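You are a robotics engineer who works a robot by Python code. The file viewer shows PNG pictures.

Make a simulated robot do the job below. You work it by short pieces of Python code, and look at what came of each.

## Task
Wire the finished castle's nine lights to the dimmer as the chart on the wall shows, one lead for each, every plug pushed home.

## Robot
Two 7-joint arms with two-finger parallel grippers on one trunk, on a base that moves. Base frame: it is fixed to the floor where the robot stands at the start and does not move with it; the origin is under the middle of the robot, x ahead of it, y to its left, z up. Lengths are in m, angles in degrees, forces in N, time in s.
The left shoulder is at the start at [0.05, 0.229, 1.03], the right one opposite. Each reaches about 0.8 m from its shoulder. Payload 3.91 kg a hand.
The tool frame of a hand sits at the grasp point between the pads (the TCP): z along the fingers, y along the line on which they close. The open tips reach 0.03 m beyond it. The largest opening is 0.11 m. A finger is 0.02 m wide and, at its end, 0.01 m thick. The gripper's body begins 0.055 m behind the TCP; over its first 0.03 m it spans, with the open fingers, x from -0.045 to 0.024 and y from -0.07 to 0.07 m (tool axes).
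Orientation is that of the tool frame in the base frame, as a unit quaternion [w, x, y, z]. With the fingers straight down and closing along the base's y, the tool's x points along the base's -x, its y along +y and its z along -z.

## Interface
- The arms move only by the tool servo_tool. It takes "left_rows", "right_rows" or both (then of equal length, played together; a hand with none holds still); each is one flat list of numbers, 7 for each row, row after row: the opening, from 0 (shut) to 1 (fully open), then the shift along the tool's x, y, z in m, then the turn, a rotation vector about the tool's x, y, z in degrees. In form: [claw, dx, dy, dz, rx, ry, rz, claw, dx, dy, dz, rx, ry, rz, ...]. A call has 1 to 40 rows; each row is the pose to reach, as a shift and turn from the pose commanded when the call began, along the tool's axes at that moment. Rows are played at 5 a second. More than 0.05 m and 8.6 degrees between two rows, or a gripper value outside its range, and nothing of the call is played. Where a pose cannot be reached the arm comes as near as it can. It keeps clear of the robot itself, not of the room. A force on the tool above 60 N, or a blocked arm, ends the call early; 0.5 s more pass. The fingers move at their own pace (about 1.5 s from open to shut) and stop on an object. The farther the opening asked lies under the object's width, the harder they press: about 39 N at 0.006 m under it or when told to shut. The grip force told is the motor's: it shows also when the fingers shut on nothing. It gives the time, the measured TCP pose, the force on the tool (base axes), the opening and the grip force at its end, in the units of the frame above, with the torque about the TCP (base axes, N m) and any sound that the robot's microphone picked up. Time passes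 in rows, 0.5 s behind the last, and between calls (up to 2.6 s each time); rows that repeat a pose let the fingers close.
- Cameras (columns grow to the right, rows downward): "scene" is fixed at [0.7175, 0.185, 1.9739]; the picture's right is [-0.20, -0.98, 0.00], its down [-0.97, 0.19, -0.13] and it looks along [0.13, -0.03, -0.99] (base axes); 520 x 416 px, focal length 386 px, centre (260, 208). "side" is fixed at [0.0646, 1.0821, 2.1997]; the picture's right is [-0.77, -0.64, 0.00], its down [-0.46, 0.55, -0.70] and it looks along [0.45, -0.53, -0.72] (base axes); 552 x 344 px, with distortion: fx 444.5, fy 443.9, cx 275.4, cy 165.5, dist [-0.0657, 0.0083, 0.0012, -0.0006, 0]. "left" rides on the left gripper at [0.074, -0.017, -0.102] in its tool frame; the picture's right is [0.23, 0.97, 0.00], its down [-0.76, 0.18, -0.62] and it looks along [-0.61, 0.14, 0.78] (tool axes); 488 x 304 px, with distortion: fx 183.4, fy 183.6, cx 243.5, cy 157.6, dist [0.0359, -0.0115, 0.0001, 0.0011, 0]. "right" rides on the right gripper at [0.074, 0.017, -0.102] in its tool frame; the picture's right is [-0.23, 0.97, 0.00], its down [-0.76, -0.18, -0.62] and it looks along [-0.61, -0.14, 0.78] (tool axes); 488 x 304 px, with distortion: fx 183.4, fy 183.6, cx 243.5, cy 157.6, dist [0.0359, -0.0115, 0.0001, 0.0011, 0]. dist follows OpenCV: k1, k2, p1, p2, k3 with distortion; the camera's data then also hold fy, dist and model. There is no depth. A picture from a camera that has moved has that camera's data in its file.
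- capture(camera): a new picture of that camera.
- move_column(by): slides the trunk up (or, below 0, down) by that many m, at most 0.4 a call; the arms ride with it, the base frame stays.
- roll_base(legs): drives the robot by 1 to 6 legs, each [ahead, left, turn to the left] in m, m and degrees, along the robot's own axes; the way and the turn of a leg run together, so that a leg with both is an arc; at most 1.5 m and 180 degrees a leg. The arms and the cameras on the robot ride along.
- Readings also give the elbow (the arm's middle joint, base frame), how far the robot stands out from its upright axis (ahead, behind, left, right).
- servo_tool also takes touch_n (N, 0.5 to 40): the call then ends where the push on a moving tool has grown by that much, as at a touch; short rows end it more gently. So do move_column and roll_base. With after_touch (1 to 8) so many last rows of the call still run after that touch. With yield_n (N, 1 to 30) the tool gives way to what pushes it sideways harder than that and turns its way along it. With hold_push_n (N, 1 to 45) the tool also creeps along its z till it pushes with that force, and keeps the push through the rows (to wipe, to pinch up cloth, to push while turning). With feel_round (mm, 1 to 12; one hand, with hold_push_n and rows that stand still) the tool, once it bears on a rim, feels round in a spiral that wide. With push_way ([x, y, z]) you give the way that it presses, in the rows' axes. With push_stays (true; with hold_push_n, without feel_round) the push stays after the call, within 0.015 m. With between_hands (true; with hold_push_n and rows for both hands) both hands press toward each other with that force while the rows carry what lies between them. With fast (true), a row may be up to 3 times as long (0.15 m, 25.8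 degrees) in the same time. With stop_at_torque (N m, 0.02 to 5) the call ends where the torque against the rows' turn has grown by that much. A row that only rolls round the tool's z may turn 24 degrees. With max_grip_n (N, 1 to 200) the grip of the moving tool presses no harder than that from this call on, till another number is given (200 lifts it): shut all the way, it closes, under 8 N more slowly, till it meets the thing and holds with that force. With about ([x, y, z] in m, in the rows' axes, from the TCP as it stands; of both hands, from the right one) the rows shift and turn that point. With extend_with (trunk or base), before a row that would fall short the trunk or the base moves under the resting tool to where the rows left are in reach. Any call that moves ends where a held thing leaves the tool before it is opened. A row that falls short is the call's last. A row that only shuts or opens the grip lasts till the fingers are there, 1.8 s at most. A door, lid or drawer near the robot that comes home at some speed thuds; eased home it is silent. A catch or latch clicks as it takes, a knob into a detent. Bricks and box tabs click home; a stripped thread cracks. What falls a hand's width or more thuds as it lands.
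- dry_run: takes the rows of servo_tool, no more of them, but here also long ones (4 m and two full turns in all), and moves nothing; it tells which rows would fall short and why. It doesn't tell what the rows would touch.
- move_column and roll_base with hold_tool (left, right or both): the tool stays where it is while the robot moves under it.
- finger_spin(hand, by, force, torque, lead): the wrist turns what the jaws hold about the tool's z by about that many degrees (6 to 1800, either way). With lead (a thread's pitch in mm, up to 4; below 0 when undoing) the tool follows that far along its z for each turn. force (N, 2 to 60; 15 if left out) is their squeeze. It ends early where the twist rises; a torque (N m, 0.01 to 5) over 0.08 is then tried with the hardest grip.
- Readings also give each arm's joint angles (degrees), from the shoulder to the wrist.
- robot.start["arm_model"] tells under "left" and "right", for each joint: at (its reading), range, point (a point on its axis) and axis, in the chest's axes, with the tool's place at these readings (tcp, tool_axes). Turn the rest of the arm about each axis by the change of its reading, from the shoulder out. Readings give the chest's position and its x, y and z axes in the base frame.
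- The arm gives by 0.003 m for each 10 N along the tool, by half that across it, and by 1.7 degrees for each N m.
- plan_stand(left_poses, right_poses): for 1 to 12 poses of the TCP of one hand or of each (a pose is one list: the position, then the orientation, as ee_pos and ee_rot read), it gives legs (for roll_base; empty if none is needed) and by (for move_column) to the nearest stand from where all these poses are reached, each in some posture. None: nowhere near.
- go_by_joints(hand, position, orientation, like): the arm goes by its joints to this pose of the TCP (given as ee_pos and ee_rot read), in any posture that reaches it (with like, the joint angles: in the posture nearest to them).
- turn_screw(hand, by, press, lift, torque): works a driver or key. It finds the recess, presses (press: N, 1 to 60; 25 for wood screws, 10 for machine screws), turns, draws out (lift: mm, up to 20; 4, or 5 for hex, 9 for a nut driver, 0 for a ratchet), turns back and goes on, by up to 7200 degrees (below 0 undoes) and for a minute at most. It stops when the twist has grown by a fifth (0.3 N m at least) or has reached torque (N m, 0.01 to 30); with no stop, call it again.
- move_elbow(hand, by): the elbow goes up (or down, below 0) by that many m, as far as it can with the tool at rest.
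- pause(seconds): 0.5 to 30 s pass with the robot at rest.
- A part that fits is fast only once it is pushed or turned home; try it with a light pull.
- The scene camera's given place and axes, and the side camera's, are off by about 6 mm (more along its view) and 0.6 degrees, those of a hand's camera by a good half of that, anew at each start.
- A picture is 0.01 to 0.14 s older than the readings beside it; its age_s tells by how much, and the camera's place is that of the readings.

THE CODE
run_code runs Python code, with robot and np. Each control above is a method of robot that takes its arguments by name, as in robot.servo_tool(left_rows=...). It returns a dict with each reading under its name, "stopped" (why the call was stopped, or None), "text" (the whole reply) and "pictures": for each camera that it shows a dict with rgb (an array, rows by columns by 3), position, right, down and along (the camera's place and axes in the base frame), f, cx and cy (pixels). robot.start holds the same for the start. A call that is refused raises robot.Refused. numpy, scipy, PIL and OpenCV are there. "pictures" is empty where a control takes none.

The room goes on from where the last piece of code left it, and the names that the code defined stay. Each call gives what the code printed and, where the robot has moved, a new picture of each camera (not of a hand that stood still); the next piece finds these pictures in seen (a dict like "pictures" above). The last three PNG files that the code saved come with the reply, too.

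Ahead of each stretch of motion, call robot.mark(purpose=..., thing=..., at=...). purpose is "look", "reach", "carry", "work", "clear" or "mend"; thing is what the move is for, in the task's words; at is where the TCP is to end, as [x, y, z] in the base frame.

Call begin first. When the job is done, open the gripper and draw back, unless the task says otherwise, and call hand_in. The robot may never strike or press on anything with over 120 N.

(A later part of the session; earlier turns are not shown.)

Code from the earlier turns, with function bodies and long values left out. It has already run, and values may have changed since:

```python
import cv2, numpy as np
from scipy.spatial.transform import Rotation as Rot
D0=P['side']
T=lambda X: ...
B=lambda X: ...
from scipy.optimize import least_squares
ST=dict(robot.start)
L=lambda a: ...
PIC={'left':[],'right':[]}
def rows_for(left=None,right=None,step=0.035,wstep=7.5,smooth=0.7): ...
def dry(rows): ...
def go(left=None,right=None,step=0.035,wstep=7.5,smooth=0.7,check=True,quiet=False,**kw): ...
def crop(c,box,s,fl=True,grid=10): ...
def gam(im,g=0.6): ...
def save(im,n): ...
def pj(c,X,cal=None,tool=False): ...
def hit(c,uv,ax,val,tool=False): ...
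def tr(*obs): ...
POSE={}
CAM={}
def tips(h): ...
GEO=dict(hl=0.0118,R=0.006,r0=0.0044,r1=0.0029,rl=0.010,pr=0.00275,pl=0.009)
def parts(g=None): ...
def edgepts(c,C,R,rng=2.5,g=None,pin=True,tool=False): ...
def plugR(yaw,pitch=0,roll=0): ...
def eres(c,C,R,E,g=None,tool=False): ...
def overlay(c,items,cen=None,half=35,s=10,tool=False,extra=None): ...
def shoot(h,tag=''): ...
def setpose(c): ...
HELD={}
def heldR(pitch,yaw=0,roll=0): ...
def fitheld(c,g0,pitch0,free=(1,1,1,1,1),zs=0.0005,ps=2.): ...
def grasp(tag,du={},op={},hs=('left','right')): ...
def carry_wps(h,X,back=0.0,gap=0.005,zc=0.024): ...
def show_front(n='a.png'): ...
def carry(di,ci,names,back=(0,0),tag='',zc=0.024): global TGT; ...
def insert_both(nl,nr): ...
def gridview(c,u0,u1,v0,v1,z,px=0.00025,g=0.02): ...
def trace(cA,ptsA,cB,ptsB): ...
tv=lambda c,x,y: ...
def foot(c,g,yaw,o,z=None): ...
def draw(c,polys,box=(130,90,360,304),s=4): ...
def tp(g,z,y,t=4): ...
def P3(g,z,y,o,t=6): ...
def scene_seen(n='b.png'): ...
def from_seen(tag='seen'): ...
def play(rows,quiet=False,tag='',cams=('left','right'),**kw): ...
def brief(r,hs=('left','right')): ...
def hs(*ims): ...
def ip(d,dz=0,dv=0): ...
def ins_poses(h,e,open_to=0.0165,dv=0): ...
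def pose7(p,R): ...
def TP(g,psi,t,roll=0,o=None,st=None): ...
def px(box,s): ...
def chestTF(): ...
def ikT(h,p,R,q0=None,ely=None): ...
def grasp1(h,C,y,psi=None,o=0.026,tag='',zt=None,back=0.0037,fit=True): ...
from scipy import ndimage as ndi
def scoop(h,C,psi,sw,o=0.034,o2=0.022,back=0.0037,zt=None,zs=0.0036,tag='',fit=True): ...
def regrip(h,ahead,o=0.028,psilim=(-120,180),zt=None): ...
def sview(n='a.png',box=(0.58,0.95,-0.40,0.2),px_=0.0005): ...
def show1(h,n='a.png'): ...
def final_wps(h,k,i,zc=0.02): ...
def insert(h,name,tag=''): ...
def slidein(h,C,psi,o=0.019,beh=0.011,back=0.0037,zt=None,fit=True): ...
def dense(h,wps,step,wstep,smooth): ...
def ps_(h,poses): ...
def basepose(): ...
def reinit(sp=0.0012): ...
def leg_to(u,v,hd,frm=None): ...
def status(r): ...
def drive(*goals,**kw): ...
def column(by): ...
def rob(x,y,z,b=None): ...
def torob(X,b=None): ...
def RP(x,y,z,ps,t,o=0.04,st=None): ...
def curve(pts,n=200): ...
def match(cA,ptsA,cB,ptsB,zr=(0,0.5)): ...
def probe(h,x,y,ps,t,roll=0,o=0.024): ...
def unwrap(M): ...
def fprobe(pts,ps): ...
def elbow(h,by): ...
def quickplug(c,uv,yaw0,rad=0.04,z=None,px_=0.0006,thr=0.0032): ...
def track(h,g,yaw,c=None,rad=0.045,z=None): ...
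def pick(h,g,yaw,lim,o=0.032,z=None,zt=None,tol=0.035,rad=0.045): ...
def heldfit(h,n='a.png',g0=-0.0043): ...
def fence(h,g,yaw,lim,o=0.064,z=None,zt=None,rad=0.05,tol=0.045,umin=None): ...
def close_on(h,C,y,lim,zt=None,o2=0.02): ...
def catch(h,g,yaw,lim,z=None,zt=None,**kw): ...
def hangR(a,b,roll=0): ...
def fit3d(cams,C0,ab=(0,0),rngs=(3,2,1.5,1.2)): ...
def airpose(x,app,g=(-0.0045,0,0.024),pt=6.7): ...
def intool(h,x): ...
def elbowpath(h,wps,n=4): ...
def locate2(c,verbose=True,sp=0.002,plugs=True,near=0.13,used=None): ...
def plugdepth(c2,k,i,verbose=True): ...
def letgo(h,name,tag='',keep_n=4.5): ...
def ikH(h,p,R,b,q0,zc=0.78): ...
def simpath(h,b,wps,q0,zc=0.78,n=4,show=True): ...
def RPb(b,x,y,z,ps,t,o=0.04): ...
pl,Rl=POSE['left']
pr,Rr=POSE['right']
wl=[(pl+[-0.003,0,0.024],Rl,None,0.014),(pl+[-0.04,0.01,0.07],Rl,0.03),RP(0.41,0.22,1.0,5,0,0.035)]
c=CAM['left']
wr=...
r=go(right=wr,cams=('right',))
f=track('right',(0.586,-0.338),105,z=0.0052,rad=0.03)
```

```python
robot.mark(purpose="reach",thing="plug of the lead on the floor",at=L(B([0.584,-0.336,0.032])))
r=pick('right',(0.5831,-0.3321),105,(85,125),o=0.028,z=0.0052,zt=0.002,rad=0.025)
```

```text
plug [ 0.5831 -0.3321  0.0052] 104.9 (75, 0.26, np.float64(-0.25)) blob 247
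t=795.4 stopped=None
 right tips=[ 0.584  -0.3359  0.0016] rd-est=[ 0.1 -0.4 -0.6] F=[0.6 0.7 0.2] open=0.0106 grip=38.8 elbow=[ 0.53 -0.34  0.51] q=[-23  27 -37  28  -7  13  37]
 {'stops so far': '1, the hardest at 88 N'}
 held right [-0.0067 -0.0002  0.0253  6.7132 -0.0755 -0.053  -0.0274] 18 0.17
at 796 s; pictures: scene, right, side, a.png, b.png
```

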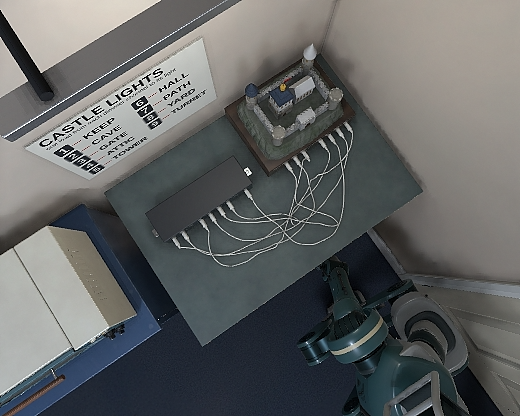

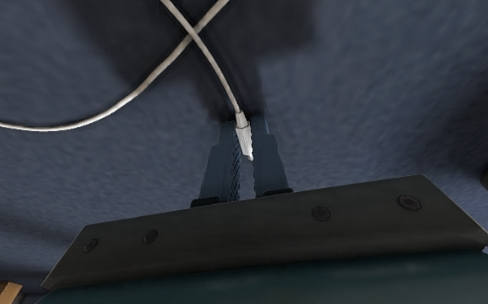

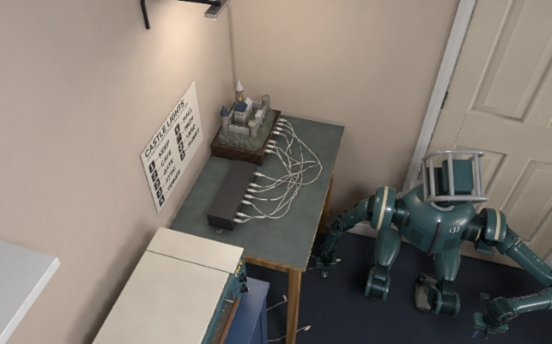

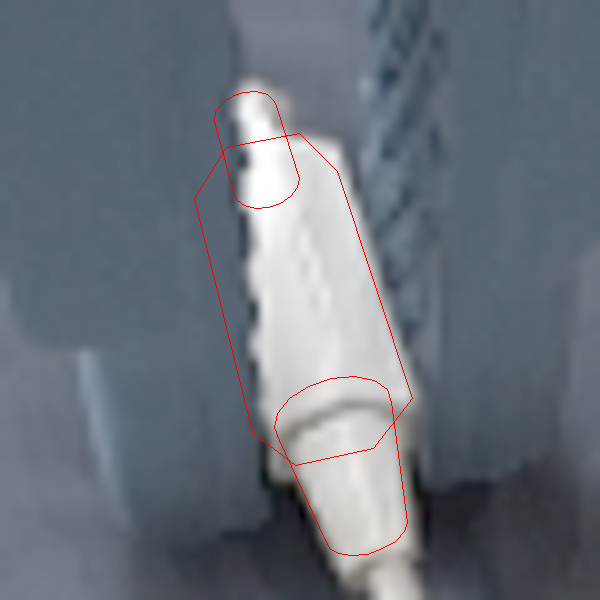

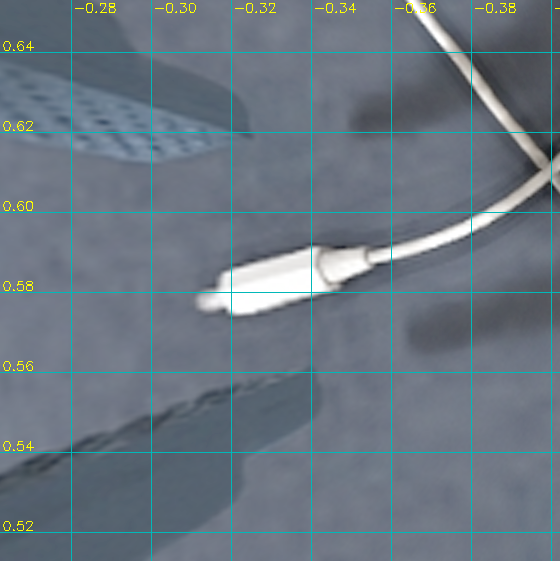

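```python
x,m,e=fitheld(CAM['right'],np.array([-0.0052,0,0.0267]),6.8,zs=0.0003);print(x,m,e)
HELD['right']=(np.array([x[0],0,0.0266]),6.8)
save(gam(overlay(CAM['right'],[(HELD['right'][0],heldR(6.8))],tool=True,half=30,s=10)),'a.png')
p0,R0=POSE['right']
robot.mark(purpose="carry",thing="lead from the floor",at=L(B(p0+[-0.14,0.05,0.48])))
r=go(right=[(p0+[0,0,0.03],R0,0,0.015),(p0+[-0.005,0.01,0.085],R0,0,0.025)],cams=())
r=drive((0.035,-0.25,90))
assert r['stopped'] is None
r=column(0.4)
hd=basepose()[2]
wr=[RP(0.16,-0.41,0.55,35,12,0),RP(0.33,-0.34,0.68,45,25,0),RP(0.50,-0.22,0.95,35,50,0),RP(0.53,-0.10,1.28,32,75,0),RP(0.46,0,1.555,35,84,0)]
wl=[RP(0.42,0.20,0.96,60,-15,0.04),RP(0.42,0.13,0.945,105,-55,0.04),RP(0.415,0.085,0.935,118,-83,0.04)]
elbowpath('right',wr);rows=rows_for(left=wl,right=wr);print(len(rows['right']));print(dry(rows) if len(rows['right'])<=40 else '')
```

```text
[ -0.0061  -0.0006   0.0267   5.6544  -0.6157 -22.1204  -0.182 ] 24 0.32398474466854144
t=799.6 stopped=None
 right tips=[ 0.5789 -0.3256  0.0871] rd-est=[-0.4  0.9  1.1] F=[ 0.1 -0.  -0.1] open=0.0106 grip=38.6 elbow=[ 0.61 -0.4   0.6 ] q=[-45  43 -30  72  -4  -7  40]
 {'stops so far': '1, the hardest at 88 N'}
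t 802.0 stopped None base [ 0.036 -0.25  89.96   0.78 ] out [0.456, 0.295, 0.534, 0.504] heard None [0.0, 0.503]
   left [-0.183  0.161  0.601] elbow [-0.43 -0.    0.77] q [ 86  54 -78 115  92 -99  66] F [-0.6  1.3 -0.5] 0.0342
   right [ 0.439 -0.282  0.087] elbow [ 0.47 -0.35  0.6 ] q [-45  43 -30  71  -4  -7  40] F [-0.2  0.3  0. ] 0.0105
t 807.8 stopped None base [ 0.036 -0.249 89.96   1.18 ] out [0.456, 0.295, 0.534, 0.503] heard None [-0.4, 0.103]
   left [-0.185  0.16   1.   ] elbow [-0.43 -0.    1.17] q [ 86  54 -78 115  92 -99  66] F [ 0.1 -0.1 -0.1] 0.0342
   right [ 0.439 -0.281  0.487] elbow [ 0.47 -0.35  1.  ] q [-45  43 -30  71  -3  -7  40] F [ 0.4  0.2 -0.5] 0.0105
[-33  57 -44  82   6 -13  36] 0.0 [ 0.52 -0.29  1.02] r 0.49
[ -9  67 -65  87  26 -13  21] 0.0 [ 0.54 -0.21  1.04] r 0.51
[  6  74 -71  98  42 -16   7] 0.0 [ 0.56 -0.18  1.08] r 0.53
[ 19  76 -71 103  64 -22 -13] 0.0 [ 0.56 -0.16  1.09] r 0.53
[ 28  79 -61 117  62 -29   3] 0.0 [ 0.57 -0.15  1.12] r 0.54
[ 41  70 -52 121  61 -41  16] 0.0 [ 0.55 -0.11  1.1 ] r 0.53
[ 57  62 -44 127  60 -55  29] 0.0 [ 0.53 -0.06  1.11] r 0.53
[ 79  45 -43 120  56 -68  37] 0.0 [0.47 0.03 1.15] r 0.52
[ 99  31 -42 109  60 -78  40] 0.0 [0.41 0.07 1.24] r 0.49
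[119  16 -42  87  62 -81  37] 0.0 [0.34 0.06 1.34] r 0.43
41
at 808 s; pictures: scene, right, left, side, a.png
```

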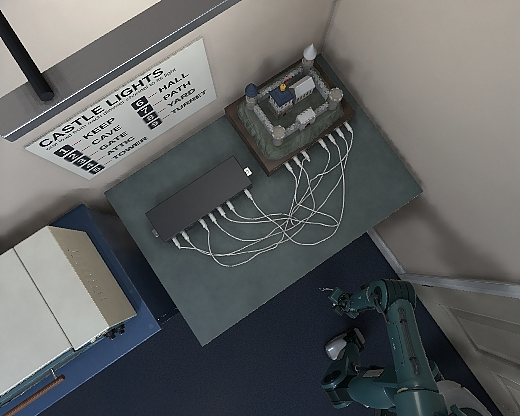

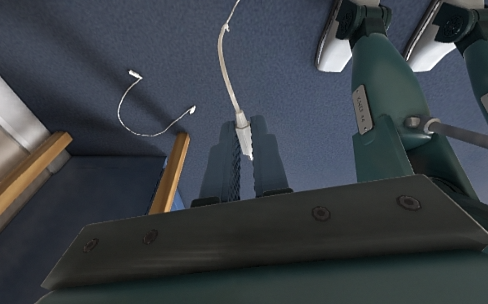

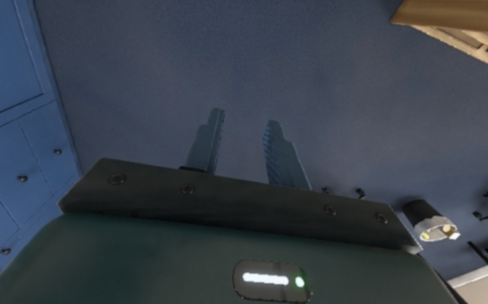

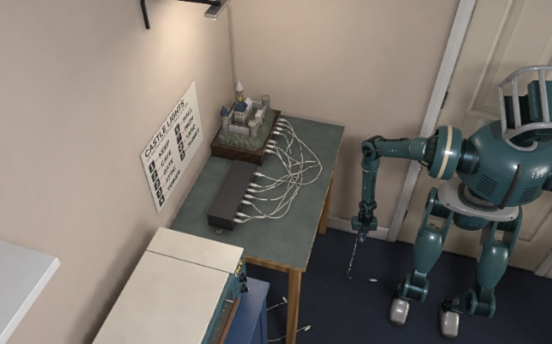

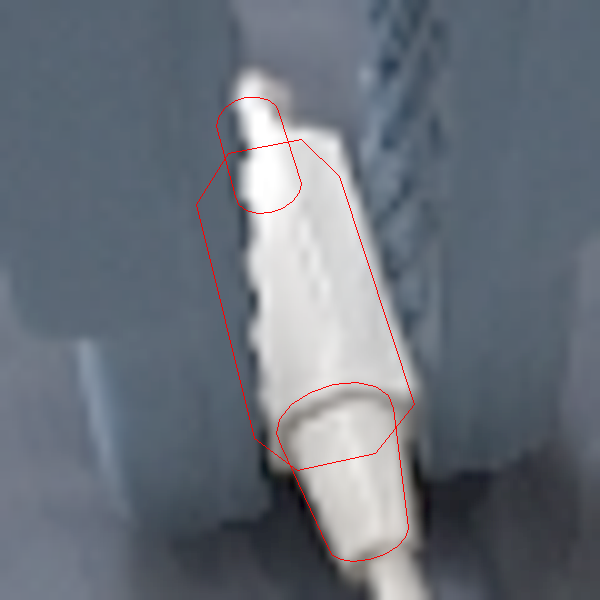

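```python
def fitheld2(c,g0,pitches=(-4,0,4,8),zs=0.0008,verbose=True):
    best=None
    for p0_ in pitches:
      for r0 in(0,):
        x0=np.array([g0[0],0,g0[2],p0_,0,r0,0.]);x=x0.copy();sg=np.array([0.003,0.0004,zs,8,1.0,10,0.2])
        for rng in(2.5,1.5,1.2,1.0):
            E=edgepts(c,x[:3],heldR(*x[3:6]),rng,tool=True,pin=True)
            def f(x):
                r,w=eres(c,x[:3],heldR(*x[3:6]),E,tool=True);return np.r_[(r+x[6]+0.15)*w/0.4,(x-x0)/sg]
            s=least_squares(f,x,loss='soft_l1',f_scale=1,x_scale=sg);x=s.x
        sc=np.sum(np.exp(-s.fun[:-7]**2/2))
        if verbose:print(np.round(x,4),len(E),round(sc,1))
        if best is None or sc>best[0]:best=(sc,x)
    return best[1]
cs_=[shoot('right') for _ in range(3)];cr=dict(cs_[-1]);cr['rgb']=np.mean([q['rgb'].astype(float) for q in cs_],0).astype(np.uint8)
x=fitheld2(cr,np.array([-0.0052,0,0.0262]))
a=overlay(cr,[(x[:3],heldR(*x[3:6]))],tool=True,half=30,s=12);b=overlay(cr,[],cen=pj(cr,x[:3],tool=True)[0],half=30,s=12)
save(np.hstack([a,b]),'a.png');save(gam(crop(cr,(190,0,270,80),10,False)),'b.png')
sm=robot.capture(camera='side')['pictures']['side']['rgb'];save(gam(cv2.resize(sm[210:310,310:410],None,fx=9,fy=9,interpolation=cv2.INTER_CUBIC)),'c.png')
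```

```text
[ -0.0072  -0.0006   0.0261   5.4765  -1.0691 -26.0312  -0.1423] 35 30.9
[-0.0068 -0.0007  0.0262  3.8117 -1.0623  0.0436 -0.2478] 33 29.1
[-0.0069 -0.0007  0.0262  4.1887 -1.091   1.7131 -0.213 ] 33 28.6
[-0.0068 -0.0002  0.0259 12.6764 -0.5997 -8.6492  0.0036] 21 14.6
at 815 s; pictures: a.png, b.png, c.png
```

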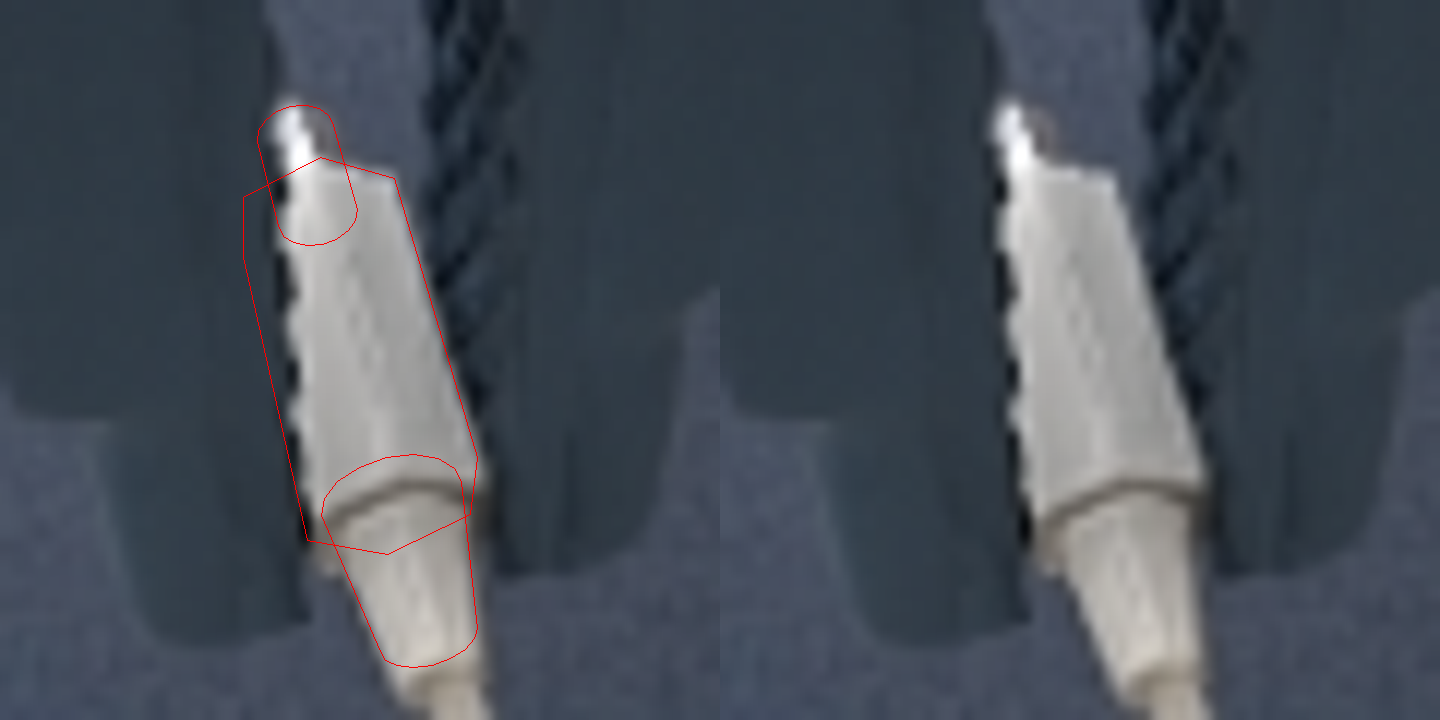

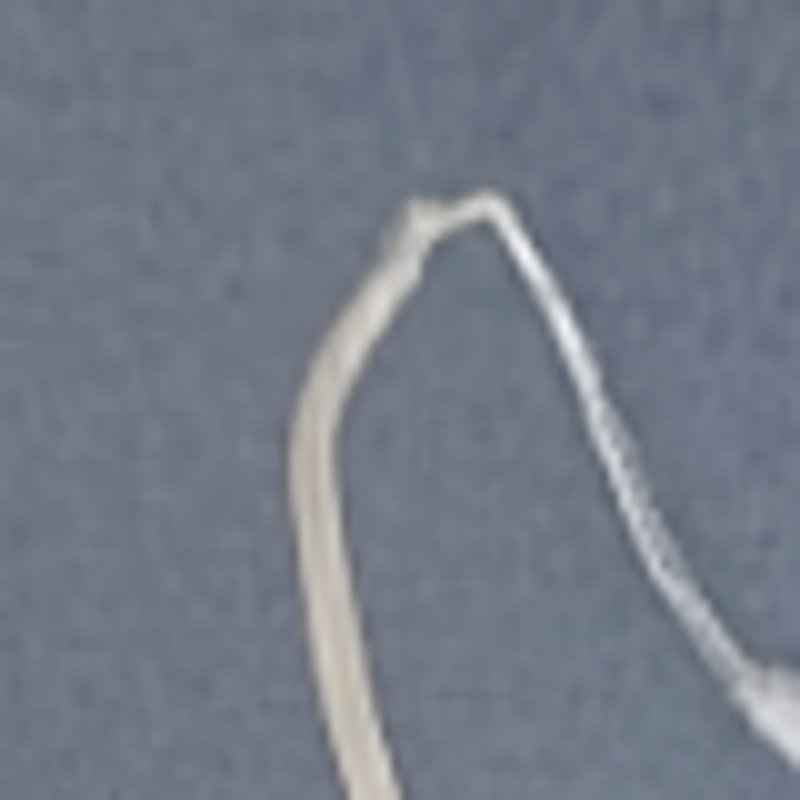

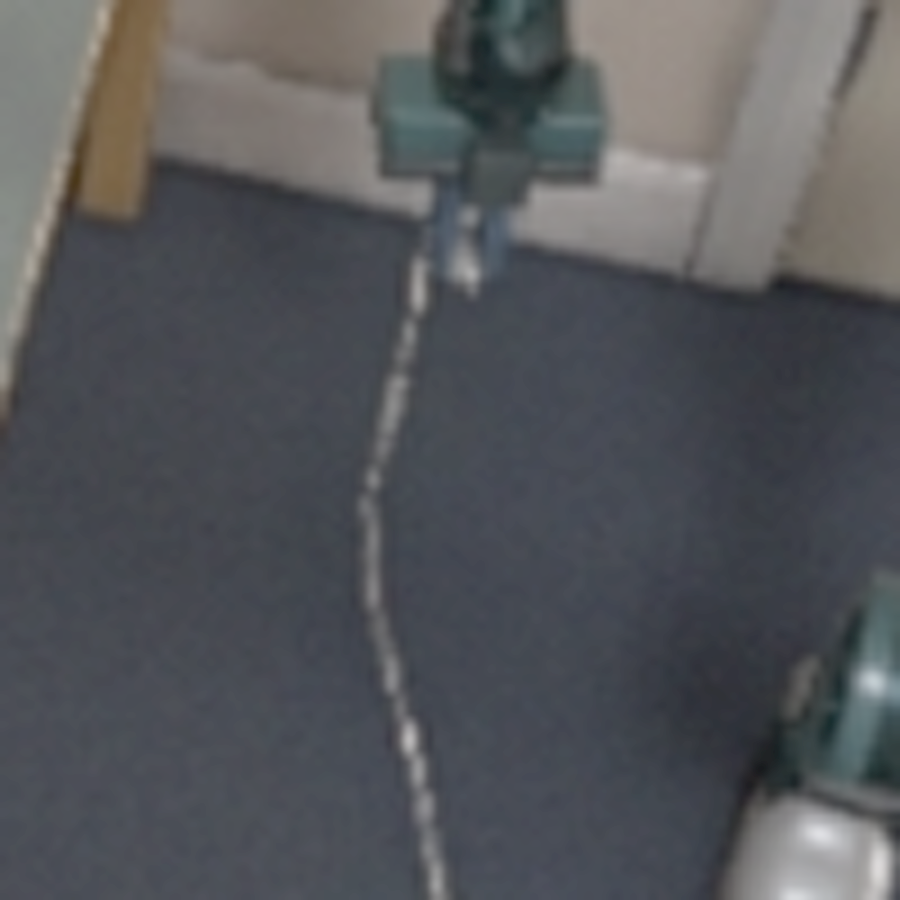

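```python
cen=pj(cr,x[:3],tool=True)[0];x0_=int(round(cen[0]))-30;y0_=int(round(cen[1]))-30
def unf(q,s=12,n=720): return np.array([x0_+((n-1-q[0])+.5)/s-.5,y0_+((n-1-q[1])+.5)/s-.5])
hl=GEO['hl'];Rr_=GEO['R']
pts=[((hl,0,Rr_),(327,166)),((hl,-0.0052,0.003),(396,180)),((-hl,0,Rr_),(410,476)),((-hl,-0.0052,0.003),(482,488)),((-hl,0.0052,0.003),(318,518)),((-hl-0.01,0,0.0029),(440,664)),((-hl,0.0052,-0.003),(322,572)),((hl+0.0085,0,0.002),(295,102))]
def wire(c,C,R,im,s=12,n=720):
    tp=lambda uv:np.round(n-1-((np.array(uv)-[x0_,y0_]+.5)*s-.5)).astype(np.int32)
    R30=R@Rot.from_euler('x',30,degrees=True).as_matrix();P=parts()
    for p,m in zip(P,(6,16,16)):
        uv=tp(pj(c,C+p@R30.T,tool=True))
        for k in range(0,len(p),m):cv2.polylines(im,[uv[k:k+m]],True,(255,0,0),1)
        if m==6:
            for k in range(6):cv2.line(im,tuple(map(int,uv[k])),tuple(map(int,uv[k+6])),(255,0,0),1)
    return im
outs=[]
for zs in(0.0003,0.003):
    def f(y):
        R=heldR(y[3],y[4],y[5]);return np.r_[np.concatenate([(pj(cr,y[:3]+R@np.array(P_),tool=True)[0]-unf(q))/0.4 for P_,q in pts]),y[1]/0.0005,(y[2]-0.0262)/zs,y[4]/1,y[5]/3]
    s=least_squares(f,[-0.005,0,0.0262,0,0,0],x_scale=[.001,.001,.001,1,1,1]);y=s.x;print(np.round(y,4),np.round(s.fun[:-4]*0.4,1),np.round(np.sqrt(np.diag(np.linalg.inv(s.jac.T@s.jac))),4))
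    outs.append(wire(cr,y[:3],heldR(*y[3:]),overlay(cr,[],cen=cen,half=30,s=12)))
save(np.hstack(outs),'a.png')
```

```text
[-0.006  -0.0007  0.0261 -1.8071 -0.382   1.7816] [ 0.4 -0.  -0.1 -0.   0.4 -0.4 -0.4 -0.1 -0.1 -0.3 -0.2  0.4  0.4  0.5 -0.  -0.1] [0.0002 0.0001 0.0003 0.885  0.4017 1.6624]
[-0.005  -0.0006  0.0247 -0.7524 -0.4926  1.6742] [ 0.4  0.1 -0.2  0.   0.4 -0.3 -0.5 -0.1  0.  -0.3 -0.3  0.3  0.4  0.3 -0.1 -0.1] [0.0009 0.0002 0.0015 1.3291 0.4109 1.6368]
at 815 s; pictures: a.png
```

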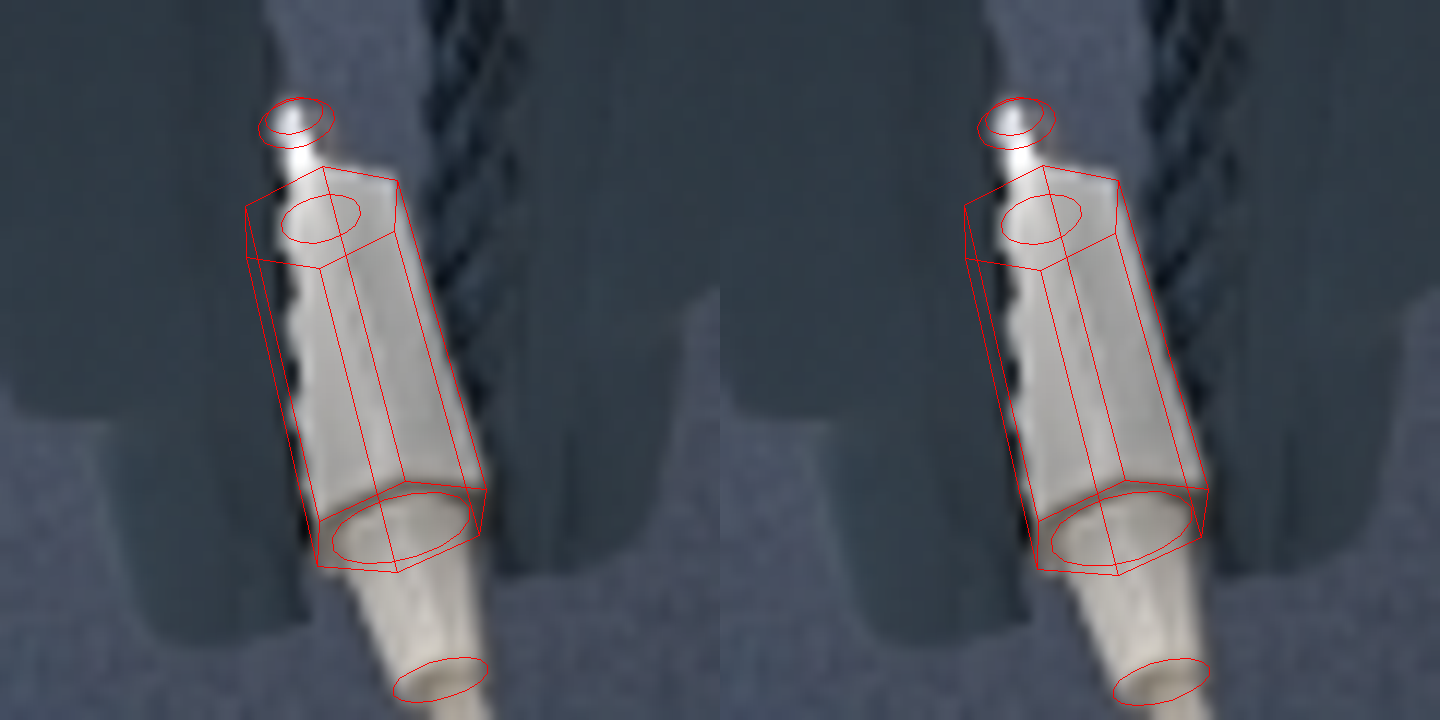

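```python
HELD['right']=(np.array([-0.0055,-0.0003,0.0254]),-1.0)
robot.mark(purpose="carry",thing="lead from the floor",at=L(B(wr[-1][0])))
r=go(left=wl,right=wr,step=0.037,cams=('left',));status(r)
```

```text
t=824.8 stopped=None
 left tips=[-0.0478  0.1668  0.935 ] rd-est=[ 0.4  0.6 -0.1] F=[ 0.3 -0.   0.8] open=0.0393 grip=0.1 elbow=[-0.45 -0.15  1.01] q=[ 13  58 -45 118 139 -15  88]
 right tips=[0.0357 0.2114 1.5547] rd-est=[-0.2 -0.1 -0. ] F=[-0.1  0.5 -0.4] open=0.0105 grip=39.3 elbow=[0.35 0.05 1.34] q=[119  17 -43  87  63 -80  37]
 {'stops so far': '1, the hardest at 88 N'}
t 824.8 stopped None base [ 0.036 -0.248 89.96   1.18 ] out [0.471, 0.295, 0.558, 0.38] heard None [-0.4, 0.103]
   left [-0.048  0.167  0.935] elbow [-0.45 -0.15  1.01] q [ 13  58 -45 118 139 -15  88] F [ 0.3 -0.   0.8] 0.0393
   right [0.036 0.211 1.555] elbow [0.35 0.05 1.34] q [119  17 -43  87  63 -80  37] F [-0.1  0.5 -0.4] 0.0105
at 826 s; pictures: scene, right, left, side
```

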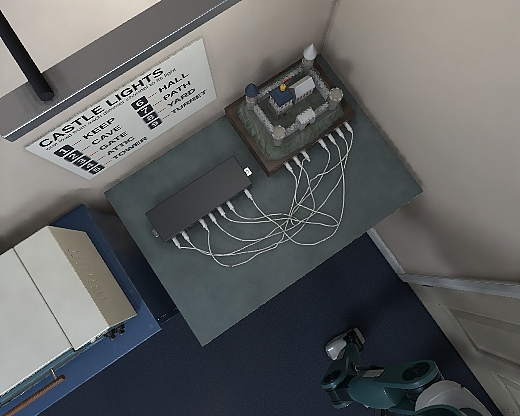

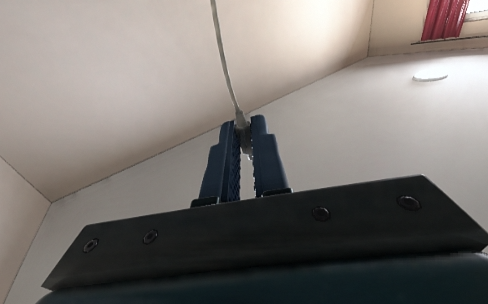

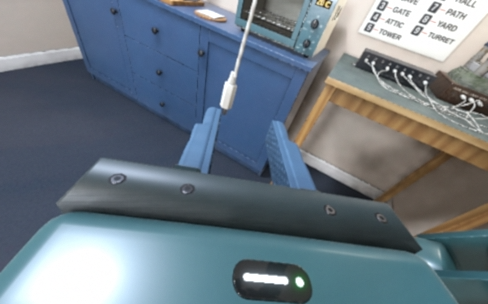

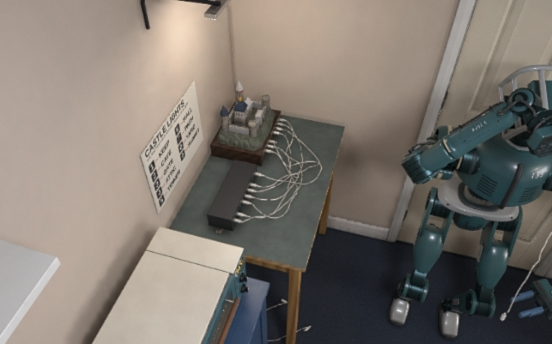

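```python
def blob(c,cen,r=28):
    x0,y0=int(cen[0]-r),max(int(cen[1]-r),0);im=c['rgb'][y0:y0+2*r,x0:x0+2*r].astype(float);w=im.min(2);m=w>0.5*(np.percentile(w,99)+np.median(w))
    dt=ndi.distance_transform_edt(m);k=dt>max(dt.max()*0.7,1);ii,jj=np.nonzero(k);return np.array([jj.mean()+x0,ii.mean()+y0]),round(dt.max(),1)
for _ in range(6):
    c=shoot('left');setpose(c);print(blob(c,(232,97)))
sm=robot.capture(camera='side')['pictures']['side']['rgb'];cS=D0|{'rgb':sm};us=blob(cS,(504,316),8)[0];print(us)
X,e=tr((c,blob(c,(232,97))[0]),(cS,us));print(X,e,torob(X))
x,n,e,sd=fit3d([c],X);print(x,n,e,sd[:5]);print(intool('left',x))
save(overlay(c,[(x[:3],hangR(*x[3:6]))],half=40,s=9),'a.png')
```

```text
(array([205.2857, 122.2143]), np.float64(7.0))
(array([231.5094,  78.9245]), np.float64(4.5))
(array([205.2857, 122.2143]), np.float64(7.0))
(array([258.7,  79.6]), np.float64(4.0))
(array([231.4138,  87.6552]), np.float64(5.0))
(array([237.6852,  86.8704]), np.float64(5.0))
[496. 311.]
[0.0102 0.2015 0.9355] [0.0048, 0.0048] [0.45   0.0266 0.9355]
[ 0.0104  0.2052  0.9316 -3.4439  0.6069 41.2921  0.1311] [67] 0.3 [0.0039 0.0018 0.002  3.3772 1.557 ]
(array([ 0.005 , -0.007 ,  0.0992]), np.float64(4.208803046143766), np.float64(-2.215430888556574))
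at 833 s; pictures: a.png
```

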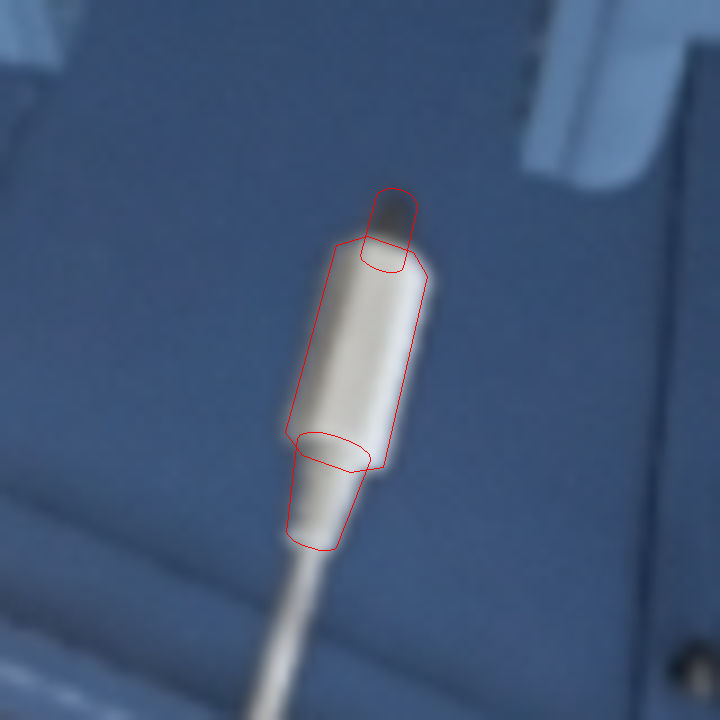

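```python
xs=[]
for _ in range(8):
    c=shoot('left');setpose(c);u_=blob(c,(240,80),22)[0];print(np.round(u_,1),end=' ')
sm=robot.capture(camera='side')['pictures']['side']['rgb'];cS=D0|{'rgb':sm}
save(gam(cv2.resize(sm[290:340,480:545],None,fx=12,fy=12,interpolation=cv2.INTER_CUBIC)),'c.png')
idx=[k for k,q in enumerate(PIC['right']) if np.linalg.norm(tipsof(q)-[0.865,-0.42,0.95])<0.01] if 'tipsof' in globals() else [k for k,q in enumerate(PIC['right']) if np.linalg.norm(q['p']+0.03*q['R'][:,2]-[0.865,-0.42,0.95])<0.01]
print(idx)
qa=PIC['right'][idx[-1]]
save(gam(cv2.resize(sm[70:170,200:300],None,fx=10,fy=10,interpolation=cv2.INTER_CUBIC)),'a.png')
sc_=robot.capture(camera='scene')['pictures']['scene'];cC=dict(sc_,h='scene')
save(gam(cv2.resize(cC['rgb'][40:180,215:365],None,fx=7,fy=7,interpolation=cv2.INTER_CUBIC)),'b.png')
```

```text
[251.   84.2] [251.   83.9] [251.   84.3] [251.   84.1] [251.   84.1] [251.   84.3] [251.1  84.3] [251.   84.1] [97]
at 843 s; pictures: c.png, a.png, b.png
```

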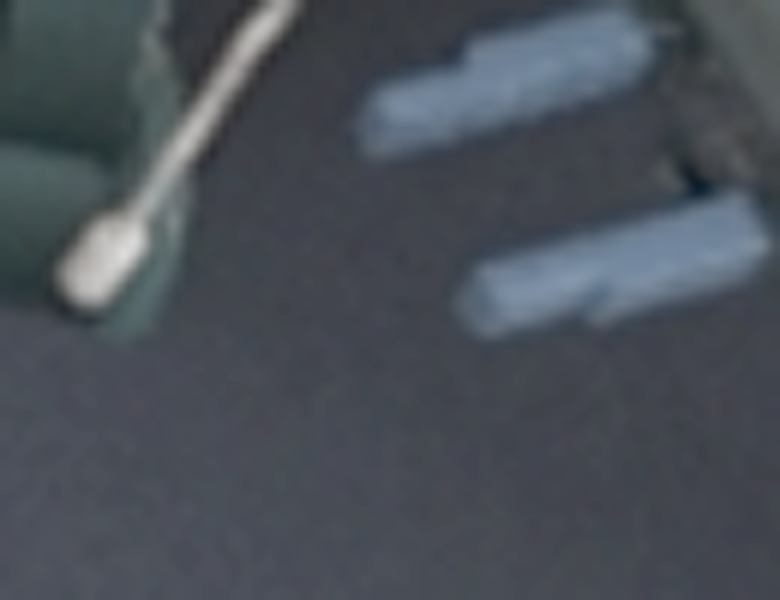

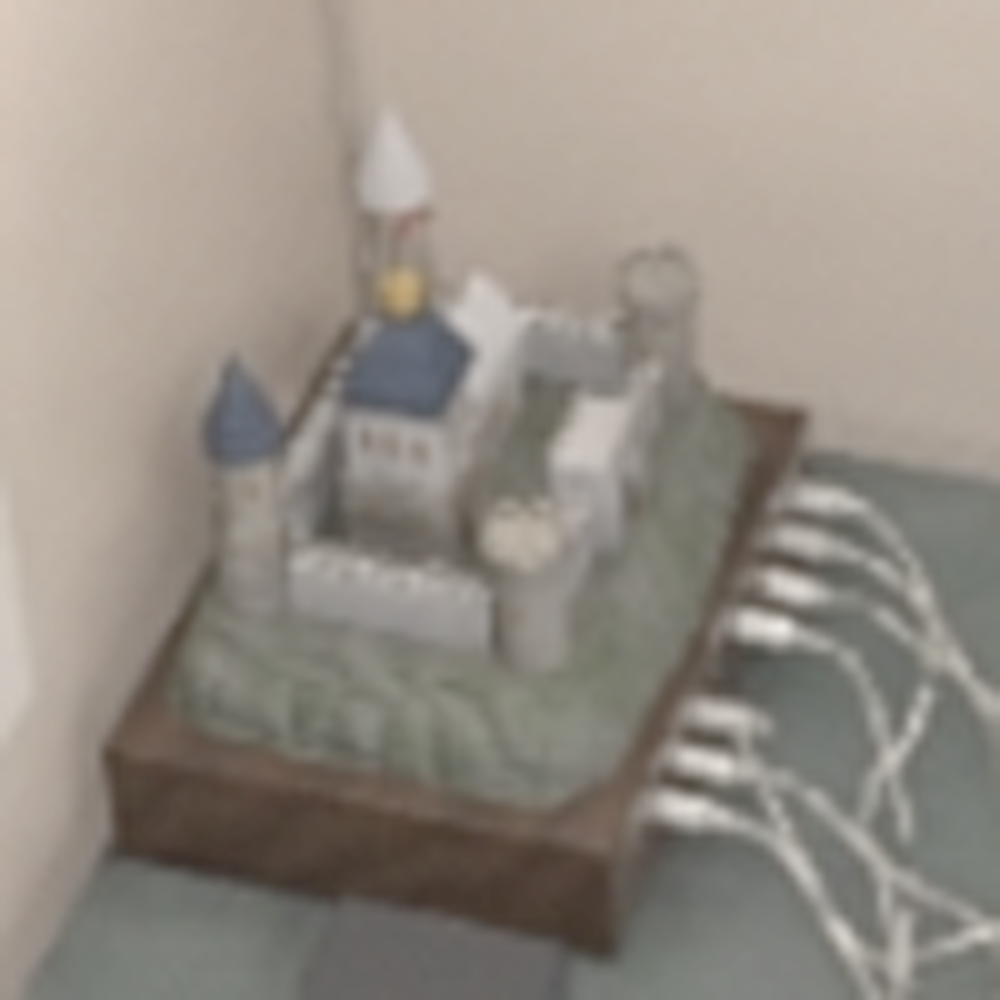

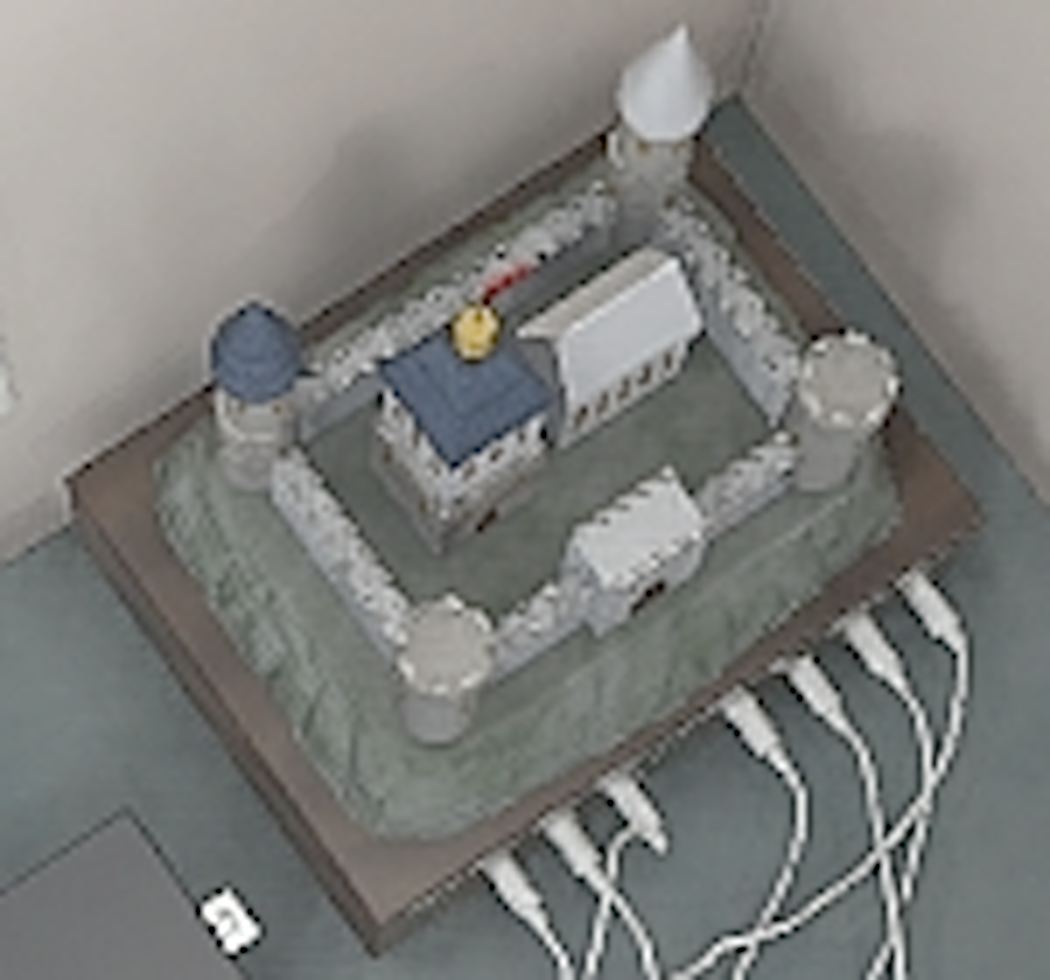

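```python
a_=lambda q:(200+q[0]/10-.5,70+q[1]/10-.5);b_=lambda q:(215+q[0]/7-.5,40+q[1]/7-.5)
for n_,s1,s2 in [('gate top FL',(603,475),(610,588)),('gate top FR',(637,400),(702,525)),('gate foot L',(610,555),(600,636)),('towerL top',(522,535),(447,645)),('towerL foot front',(566,660),(455,738)),('box corner',(612,852),(378,922)),('towerR top',(658,283),(848,380))]:
    X,e=tr((cS,a_(s1)),(cC,b_(s2)));print(n_,np.round(X,3),e)
cA=shoot('left');setpose(cA);cA['pp'],cA['Rp']
tipS=hit(cS,(480+432/12-.5,290+212/12-.5),2,0.935);print('tips by side',tipS,tips('left'))
X,e=tr((cA,(251,84.2)),(cS,(480+102/12-.5,290+258/12-.5)));print(X,e)
x,n,e,sd=fit3d([cA],X);print(x,n,e,sd[:5]);print(intool('left',x))
save(overlay(cA,[(x[:3],hangR(*x[3:6]))],half=40,s=9),'a.png')
```

```text
gate top FL [ 0.963 -0.428  0.98 ] [0.0006, 0.0006]
gate top FR [ 0.96  -0.467  0.991] [0.0001, 0.0001]
gate foot L [ 0.959 -0.426  0.937] [0.0012, 0.0012]
towerL top [ 0.975 -0.359  1.   ] [0.0012, 0.0012]
towerL foot front [ 0.957 -0.355  0.938] [0.0006, 0.0006]
box corner [ 0.921 -0.296  0.891] [0.0007, 0.0007]
towerR top [ 0.974 -0.546  0.994] [0.0, 0.0]
tips by side [-0.0484  0.1675  0.935 ] [-0.0478  0.1668  0.935 ]
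[0.0346 0.2013 0.9311] [0.0006, 0.0006]
[ 0.0268  0.1977  0.9331  7.2729  3.4727 39.4601 -0.0651] [61] 0.25 [0.0062 0.0024 0.0029 3.4213 1.3121]
(array([0.0078, 0.0072, 0.1101]), np.float64(15.014925397269447), np.float64(0.2388469979816707))
at 846 s; pictures: a.png
```

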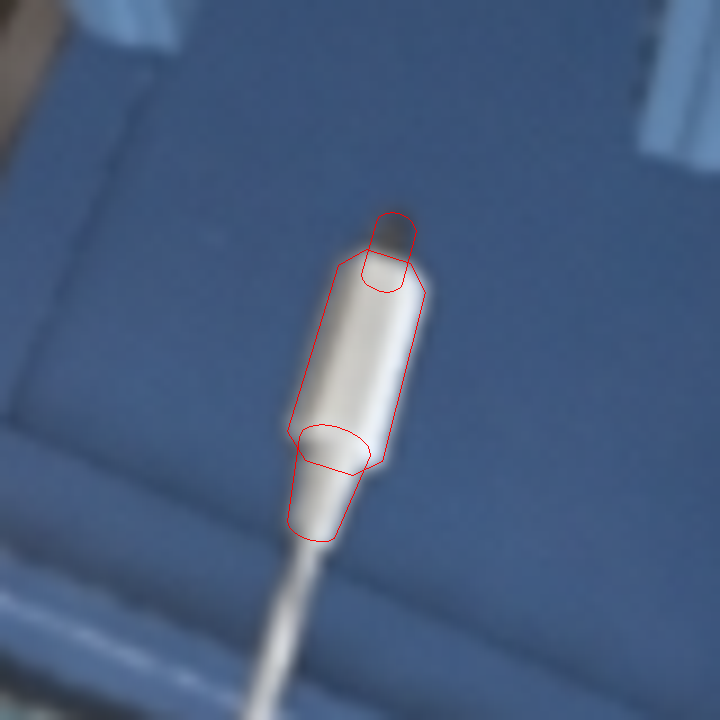

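```python
APP=hd-62
x=np.r_[X,3,2,0,0];pg,Rg=airpose(x,APP,g=(-0.0045,0,0.0238))
robot.mark(purpose="reach",thing="free plug of the hanging lead",at=L(B(pg)))
r=go(left=[(pg-Rg[:,2]*0.035,Rg,0.036)],step=0.02,cams=('left',))
cB=CAM['left'];uB=pj(cB,X)[0];uB2=blob(cB,uB,14)[0];print(uB,uB2)
x,n,e,sd=fit3d([cA,cB],X,(3,2));print(x,n,e,sd[:5]);print(intool('left',x))
save(np.hstack([overlay(q,[(x[:3],hangR(*x[3:6]))],half=35,s=9) for q in(cA,cB)]),'a.png')
```

```text
t=848.6 stopped=None
 left tips=[0.0093 0.1879 0.9371] rd-est=[-0.  -0.1  0.3] F=[ 0.1 -0.   0.3] open=0.0357 grip=0.2 elbow=[-0.41 -0.11  0.98] q=[ 22  48 -54 114 134  -9  90]
 {'stops so far': '1, the hardest at 88 N'}
[243.0609 113.9741] [243.76 104.84]
[  0.0263   0.1976   0.9334   6.7961   3.6267 -17.6272  -0.1017] [60, 73] 0.27 [0.0011 0.0004 0.0006 1.4696 0.6008]
(array([-0.0025, -0.0005,  0.0497]), np.float64(11.018861065955036), np.float64(0.4400702340518964))
at 850 s; pictures: scene, left, side, a.png
```

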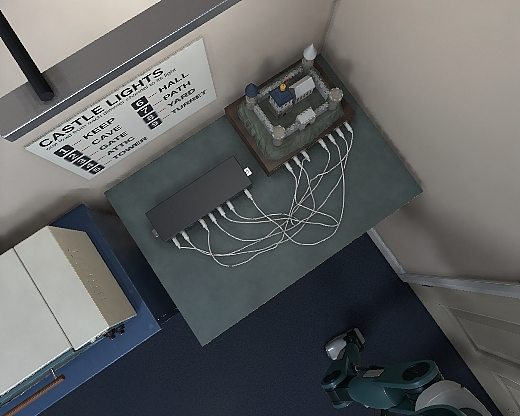

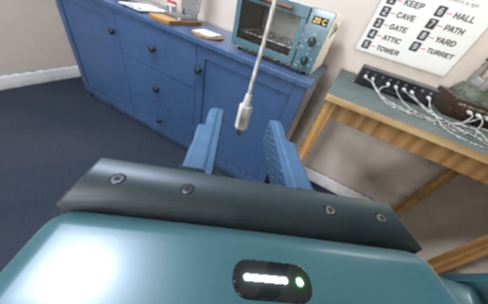

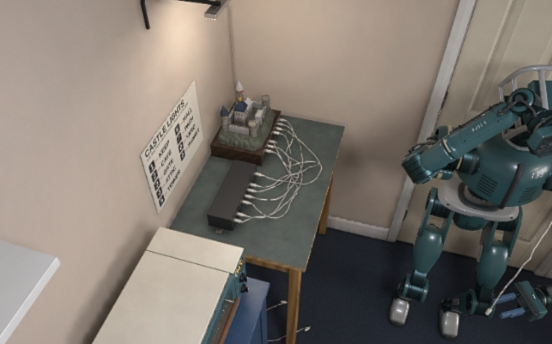

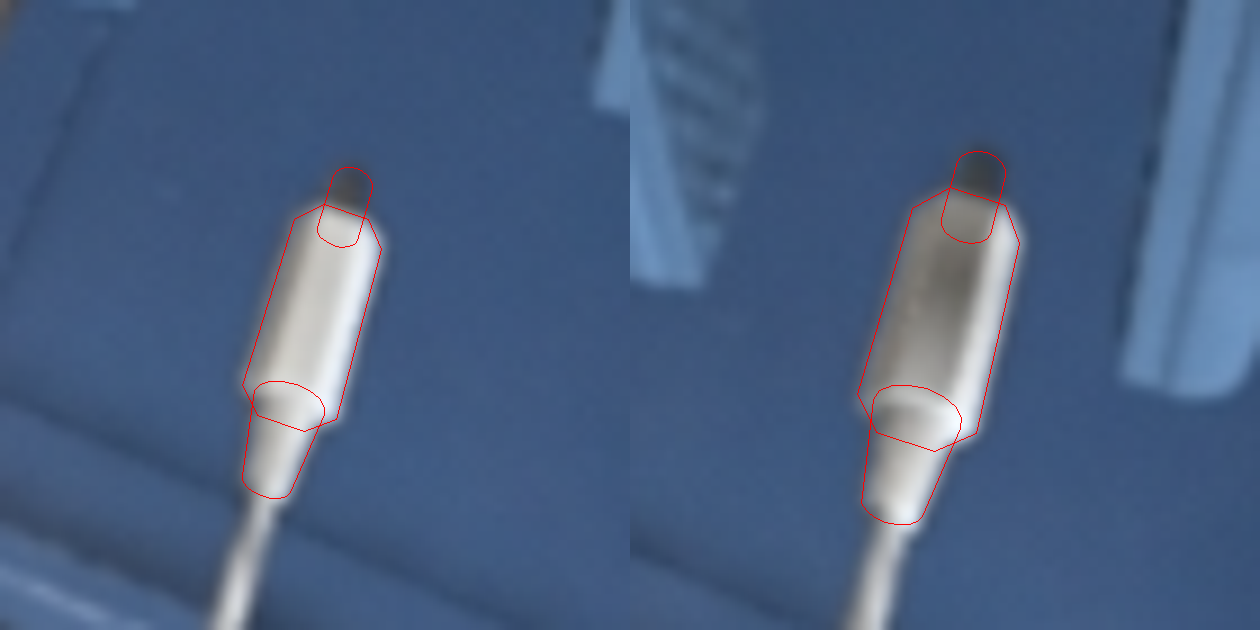

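```python
S=[robot.capture(camera='side')['pictures']['side']['rgb'].astype(float) for _ in range(3)];sm=np.mean(S,0).astype(np.uint8);cS=D0|{'rgb':sm}
cB=shoot('left');setpose(cB);print(blob(cB,uB,14))
im=cv2.resize(sm[290:340,475:540],None,fx=14,fy=14,interpolation=cv2.INTER_CUBIC)
tp=lambda X:tuple(np.round((pj(cS,X)[0]-[475,290]+.5)*14-.5).astype(int).tolist())
cv2.circle(im,tp(x[:3]),4,(255,0,0),-1);cv2.circle(im,tp(X),4,(0,255,0),-1)
pL,RL=POSE['left']
for s_ in(1,-1):
    for xx in(-0.01,0.01):
        for yy in(0.018,0.028):cv2.circle(im,tp(pL+RL@[xx,s_*yy,0.03]),3,(255,255,0),-1)
save(im,'b.png')
print(tr((cA,(251,84.2)),(cB,blob(cB,uB,14)[0])))
for X0 in(X,x[:3]):
    xx,n,e,sd=fit3d([cB],X0,(4,2));print(xx,n,e)
save(np.hstack([overlay(q,[(X,hangR(3,2,0))],half=35,s=9) for q in(cA,cB)]),'a.png')
```

```text
(array([243.8462, 104.9615]), np.float64(4.0))
(array([0.16  , 0.2527, 0.8748]), [0.0022, 0.0022])
[ 0.029   0.1987  0.9301 23.8983 10.0596 -0.2917  0.4539] [35] 0.44
[  0.0308   0.1994   0.9309   2.5102   2.213  -18.133    0.1005] [71] 0.27
at 855 s; pictures: b.png, a.png
```

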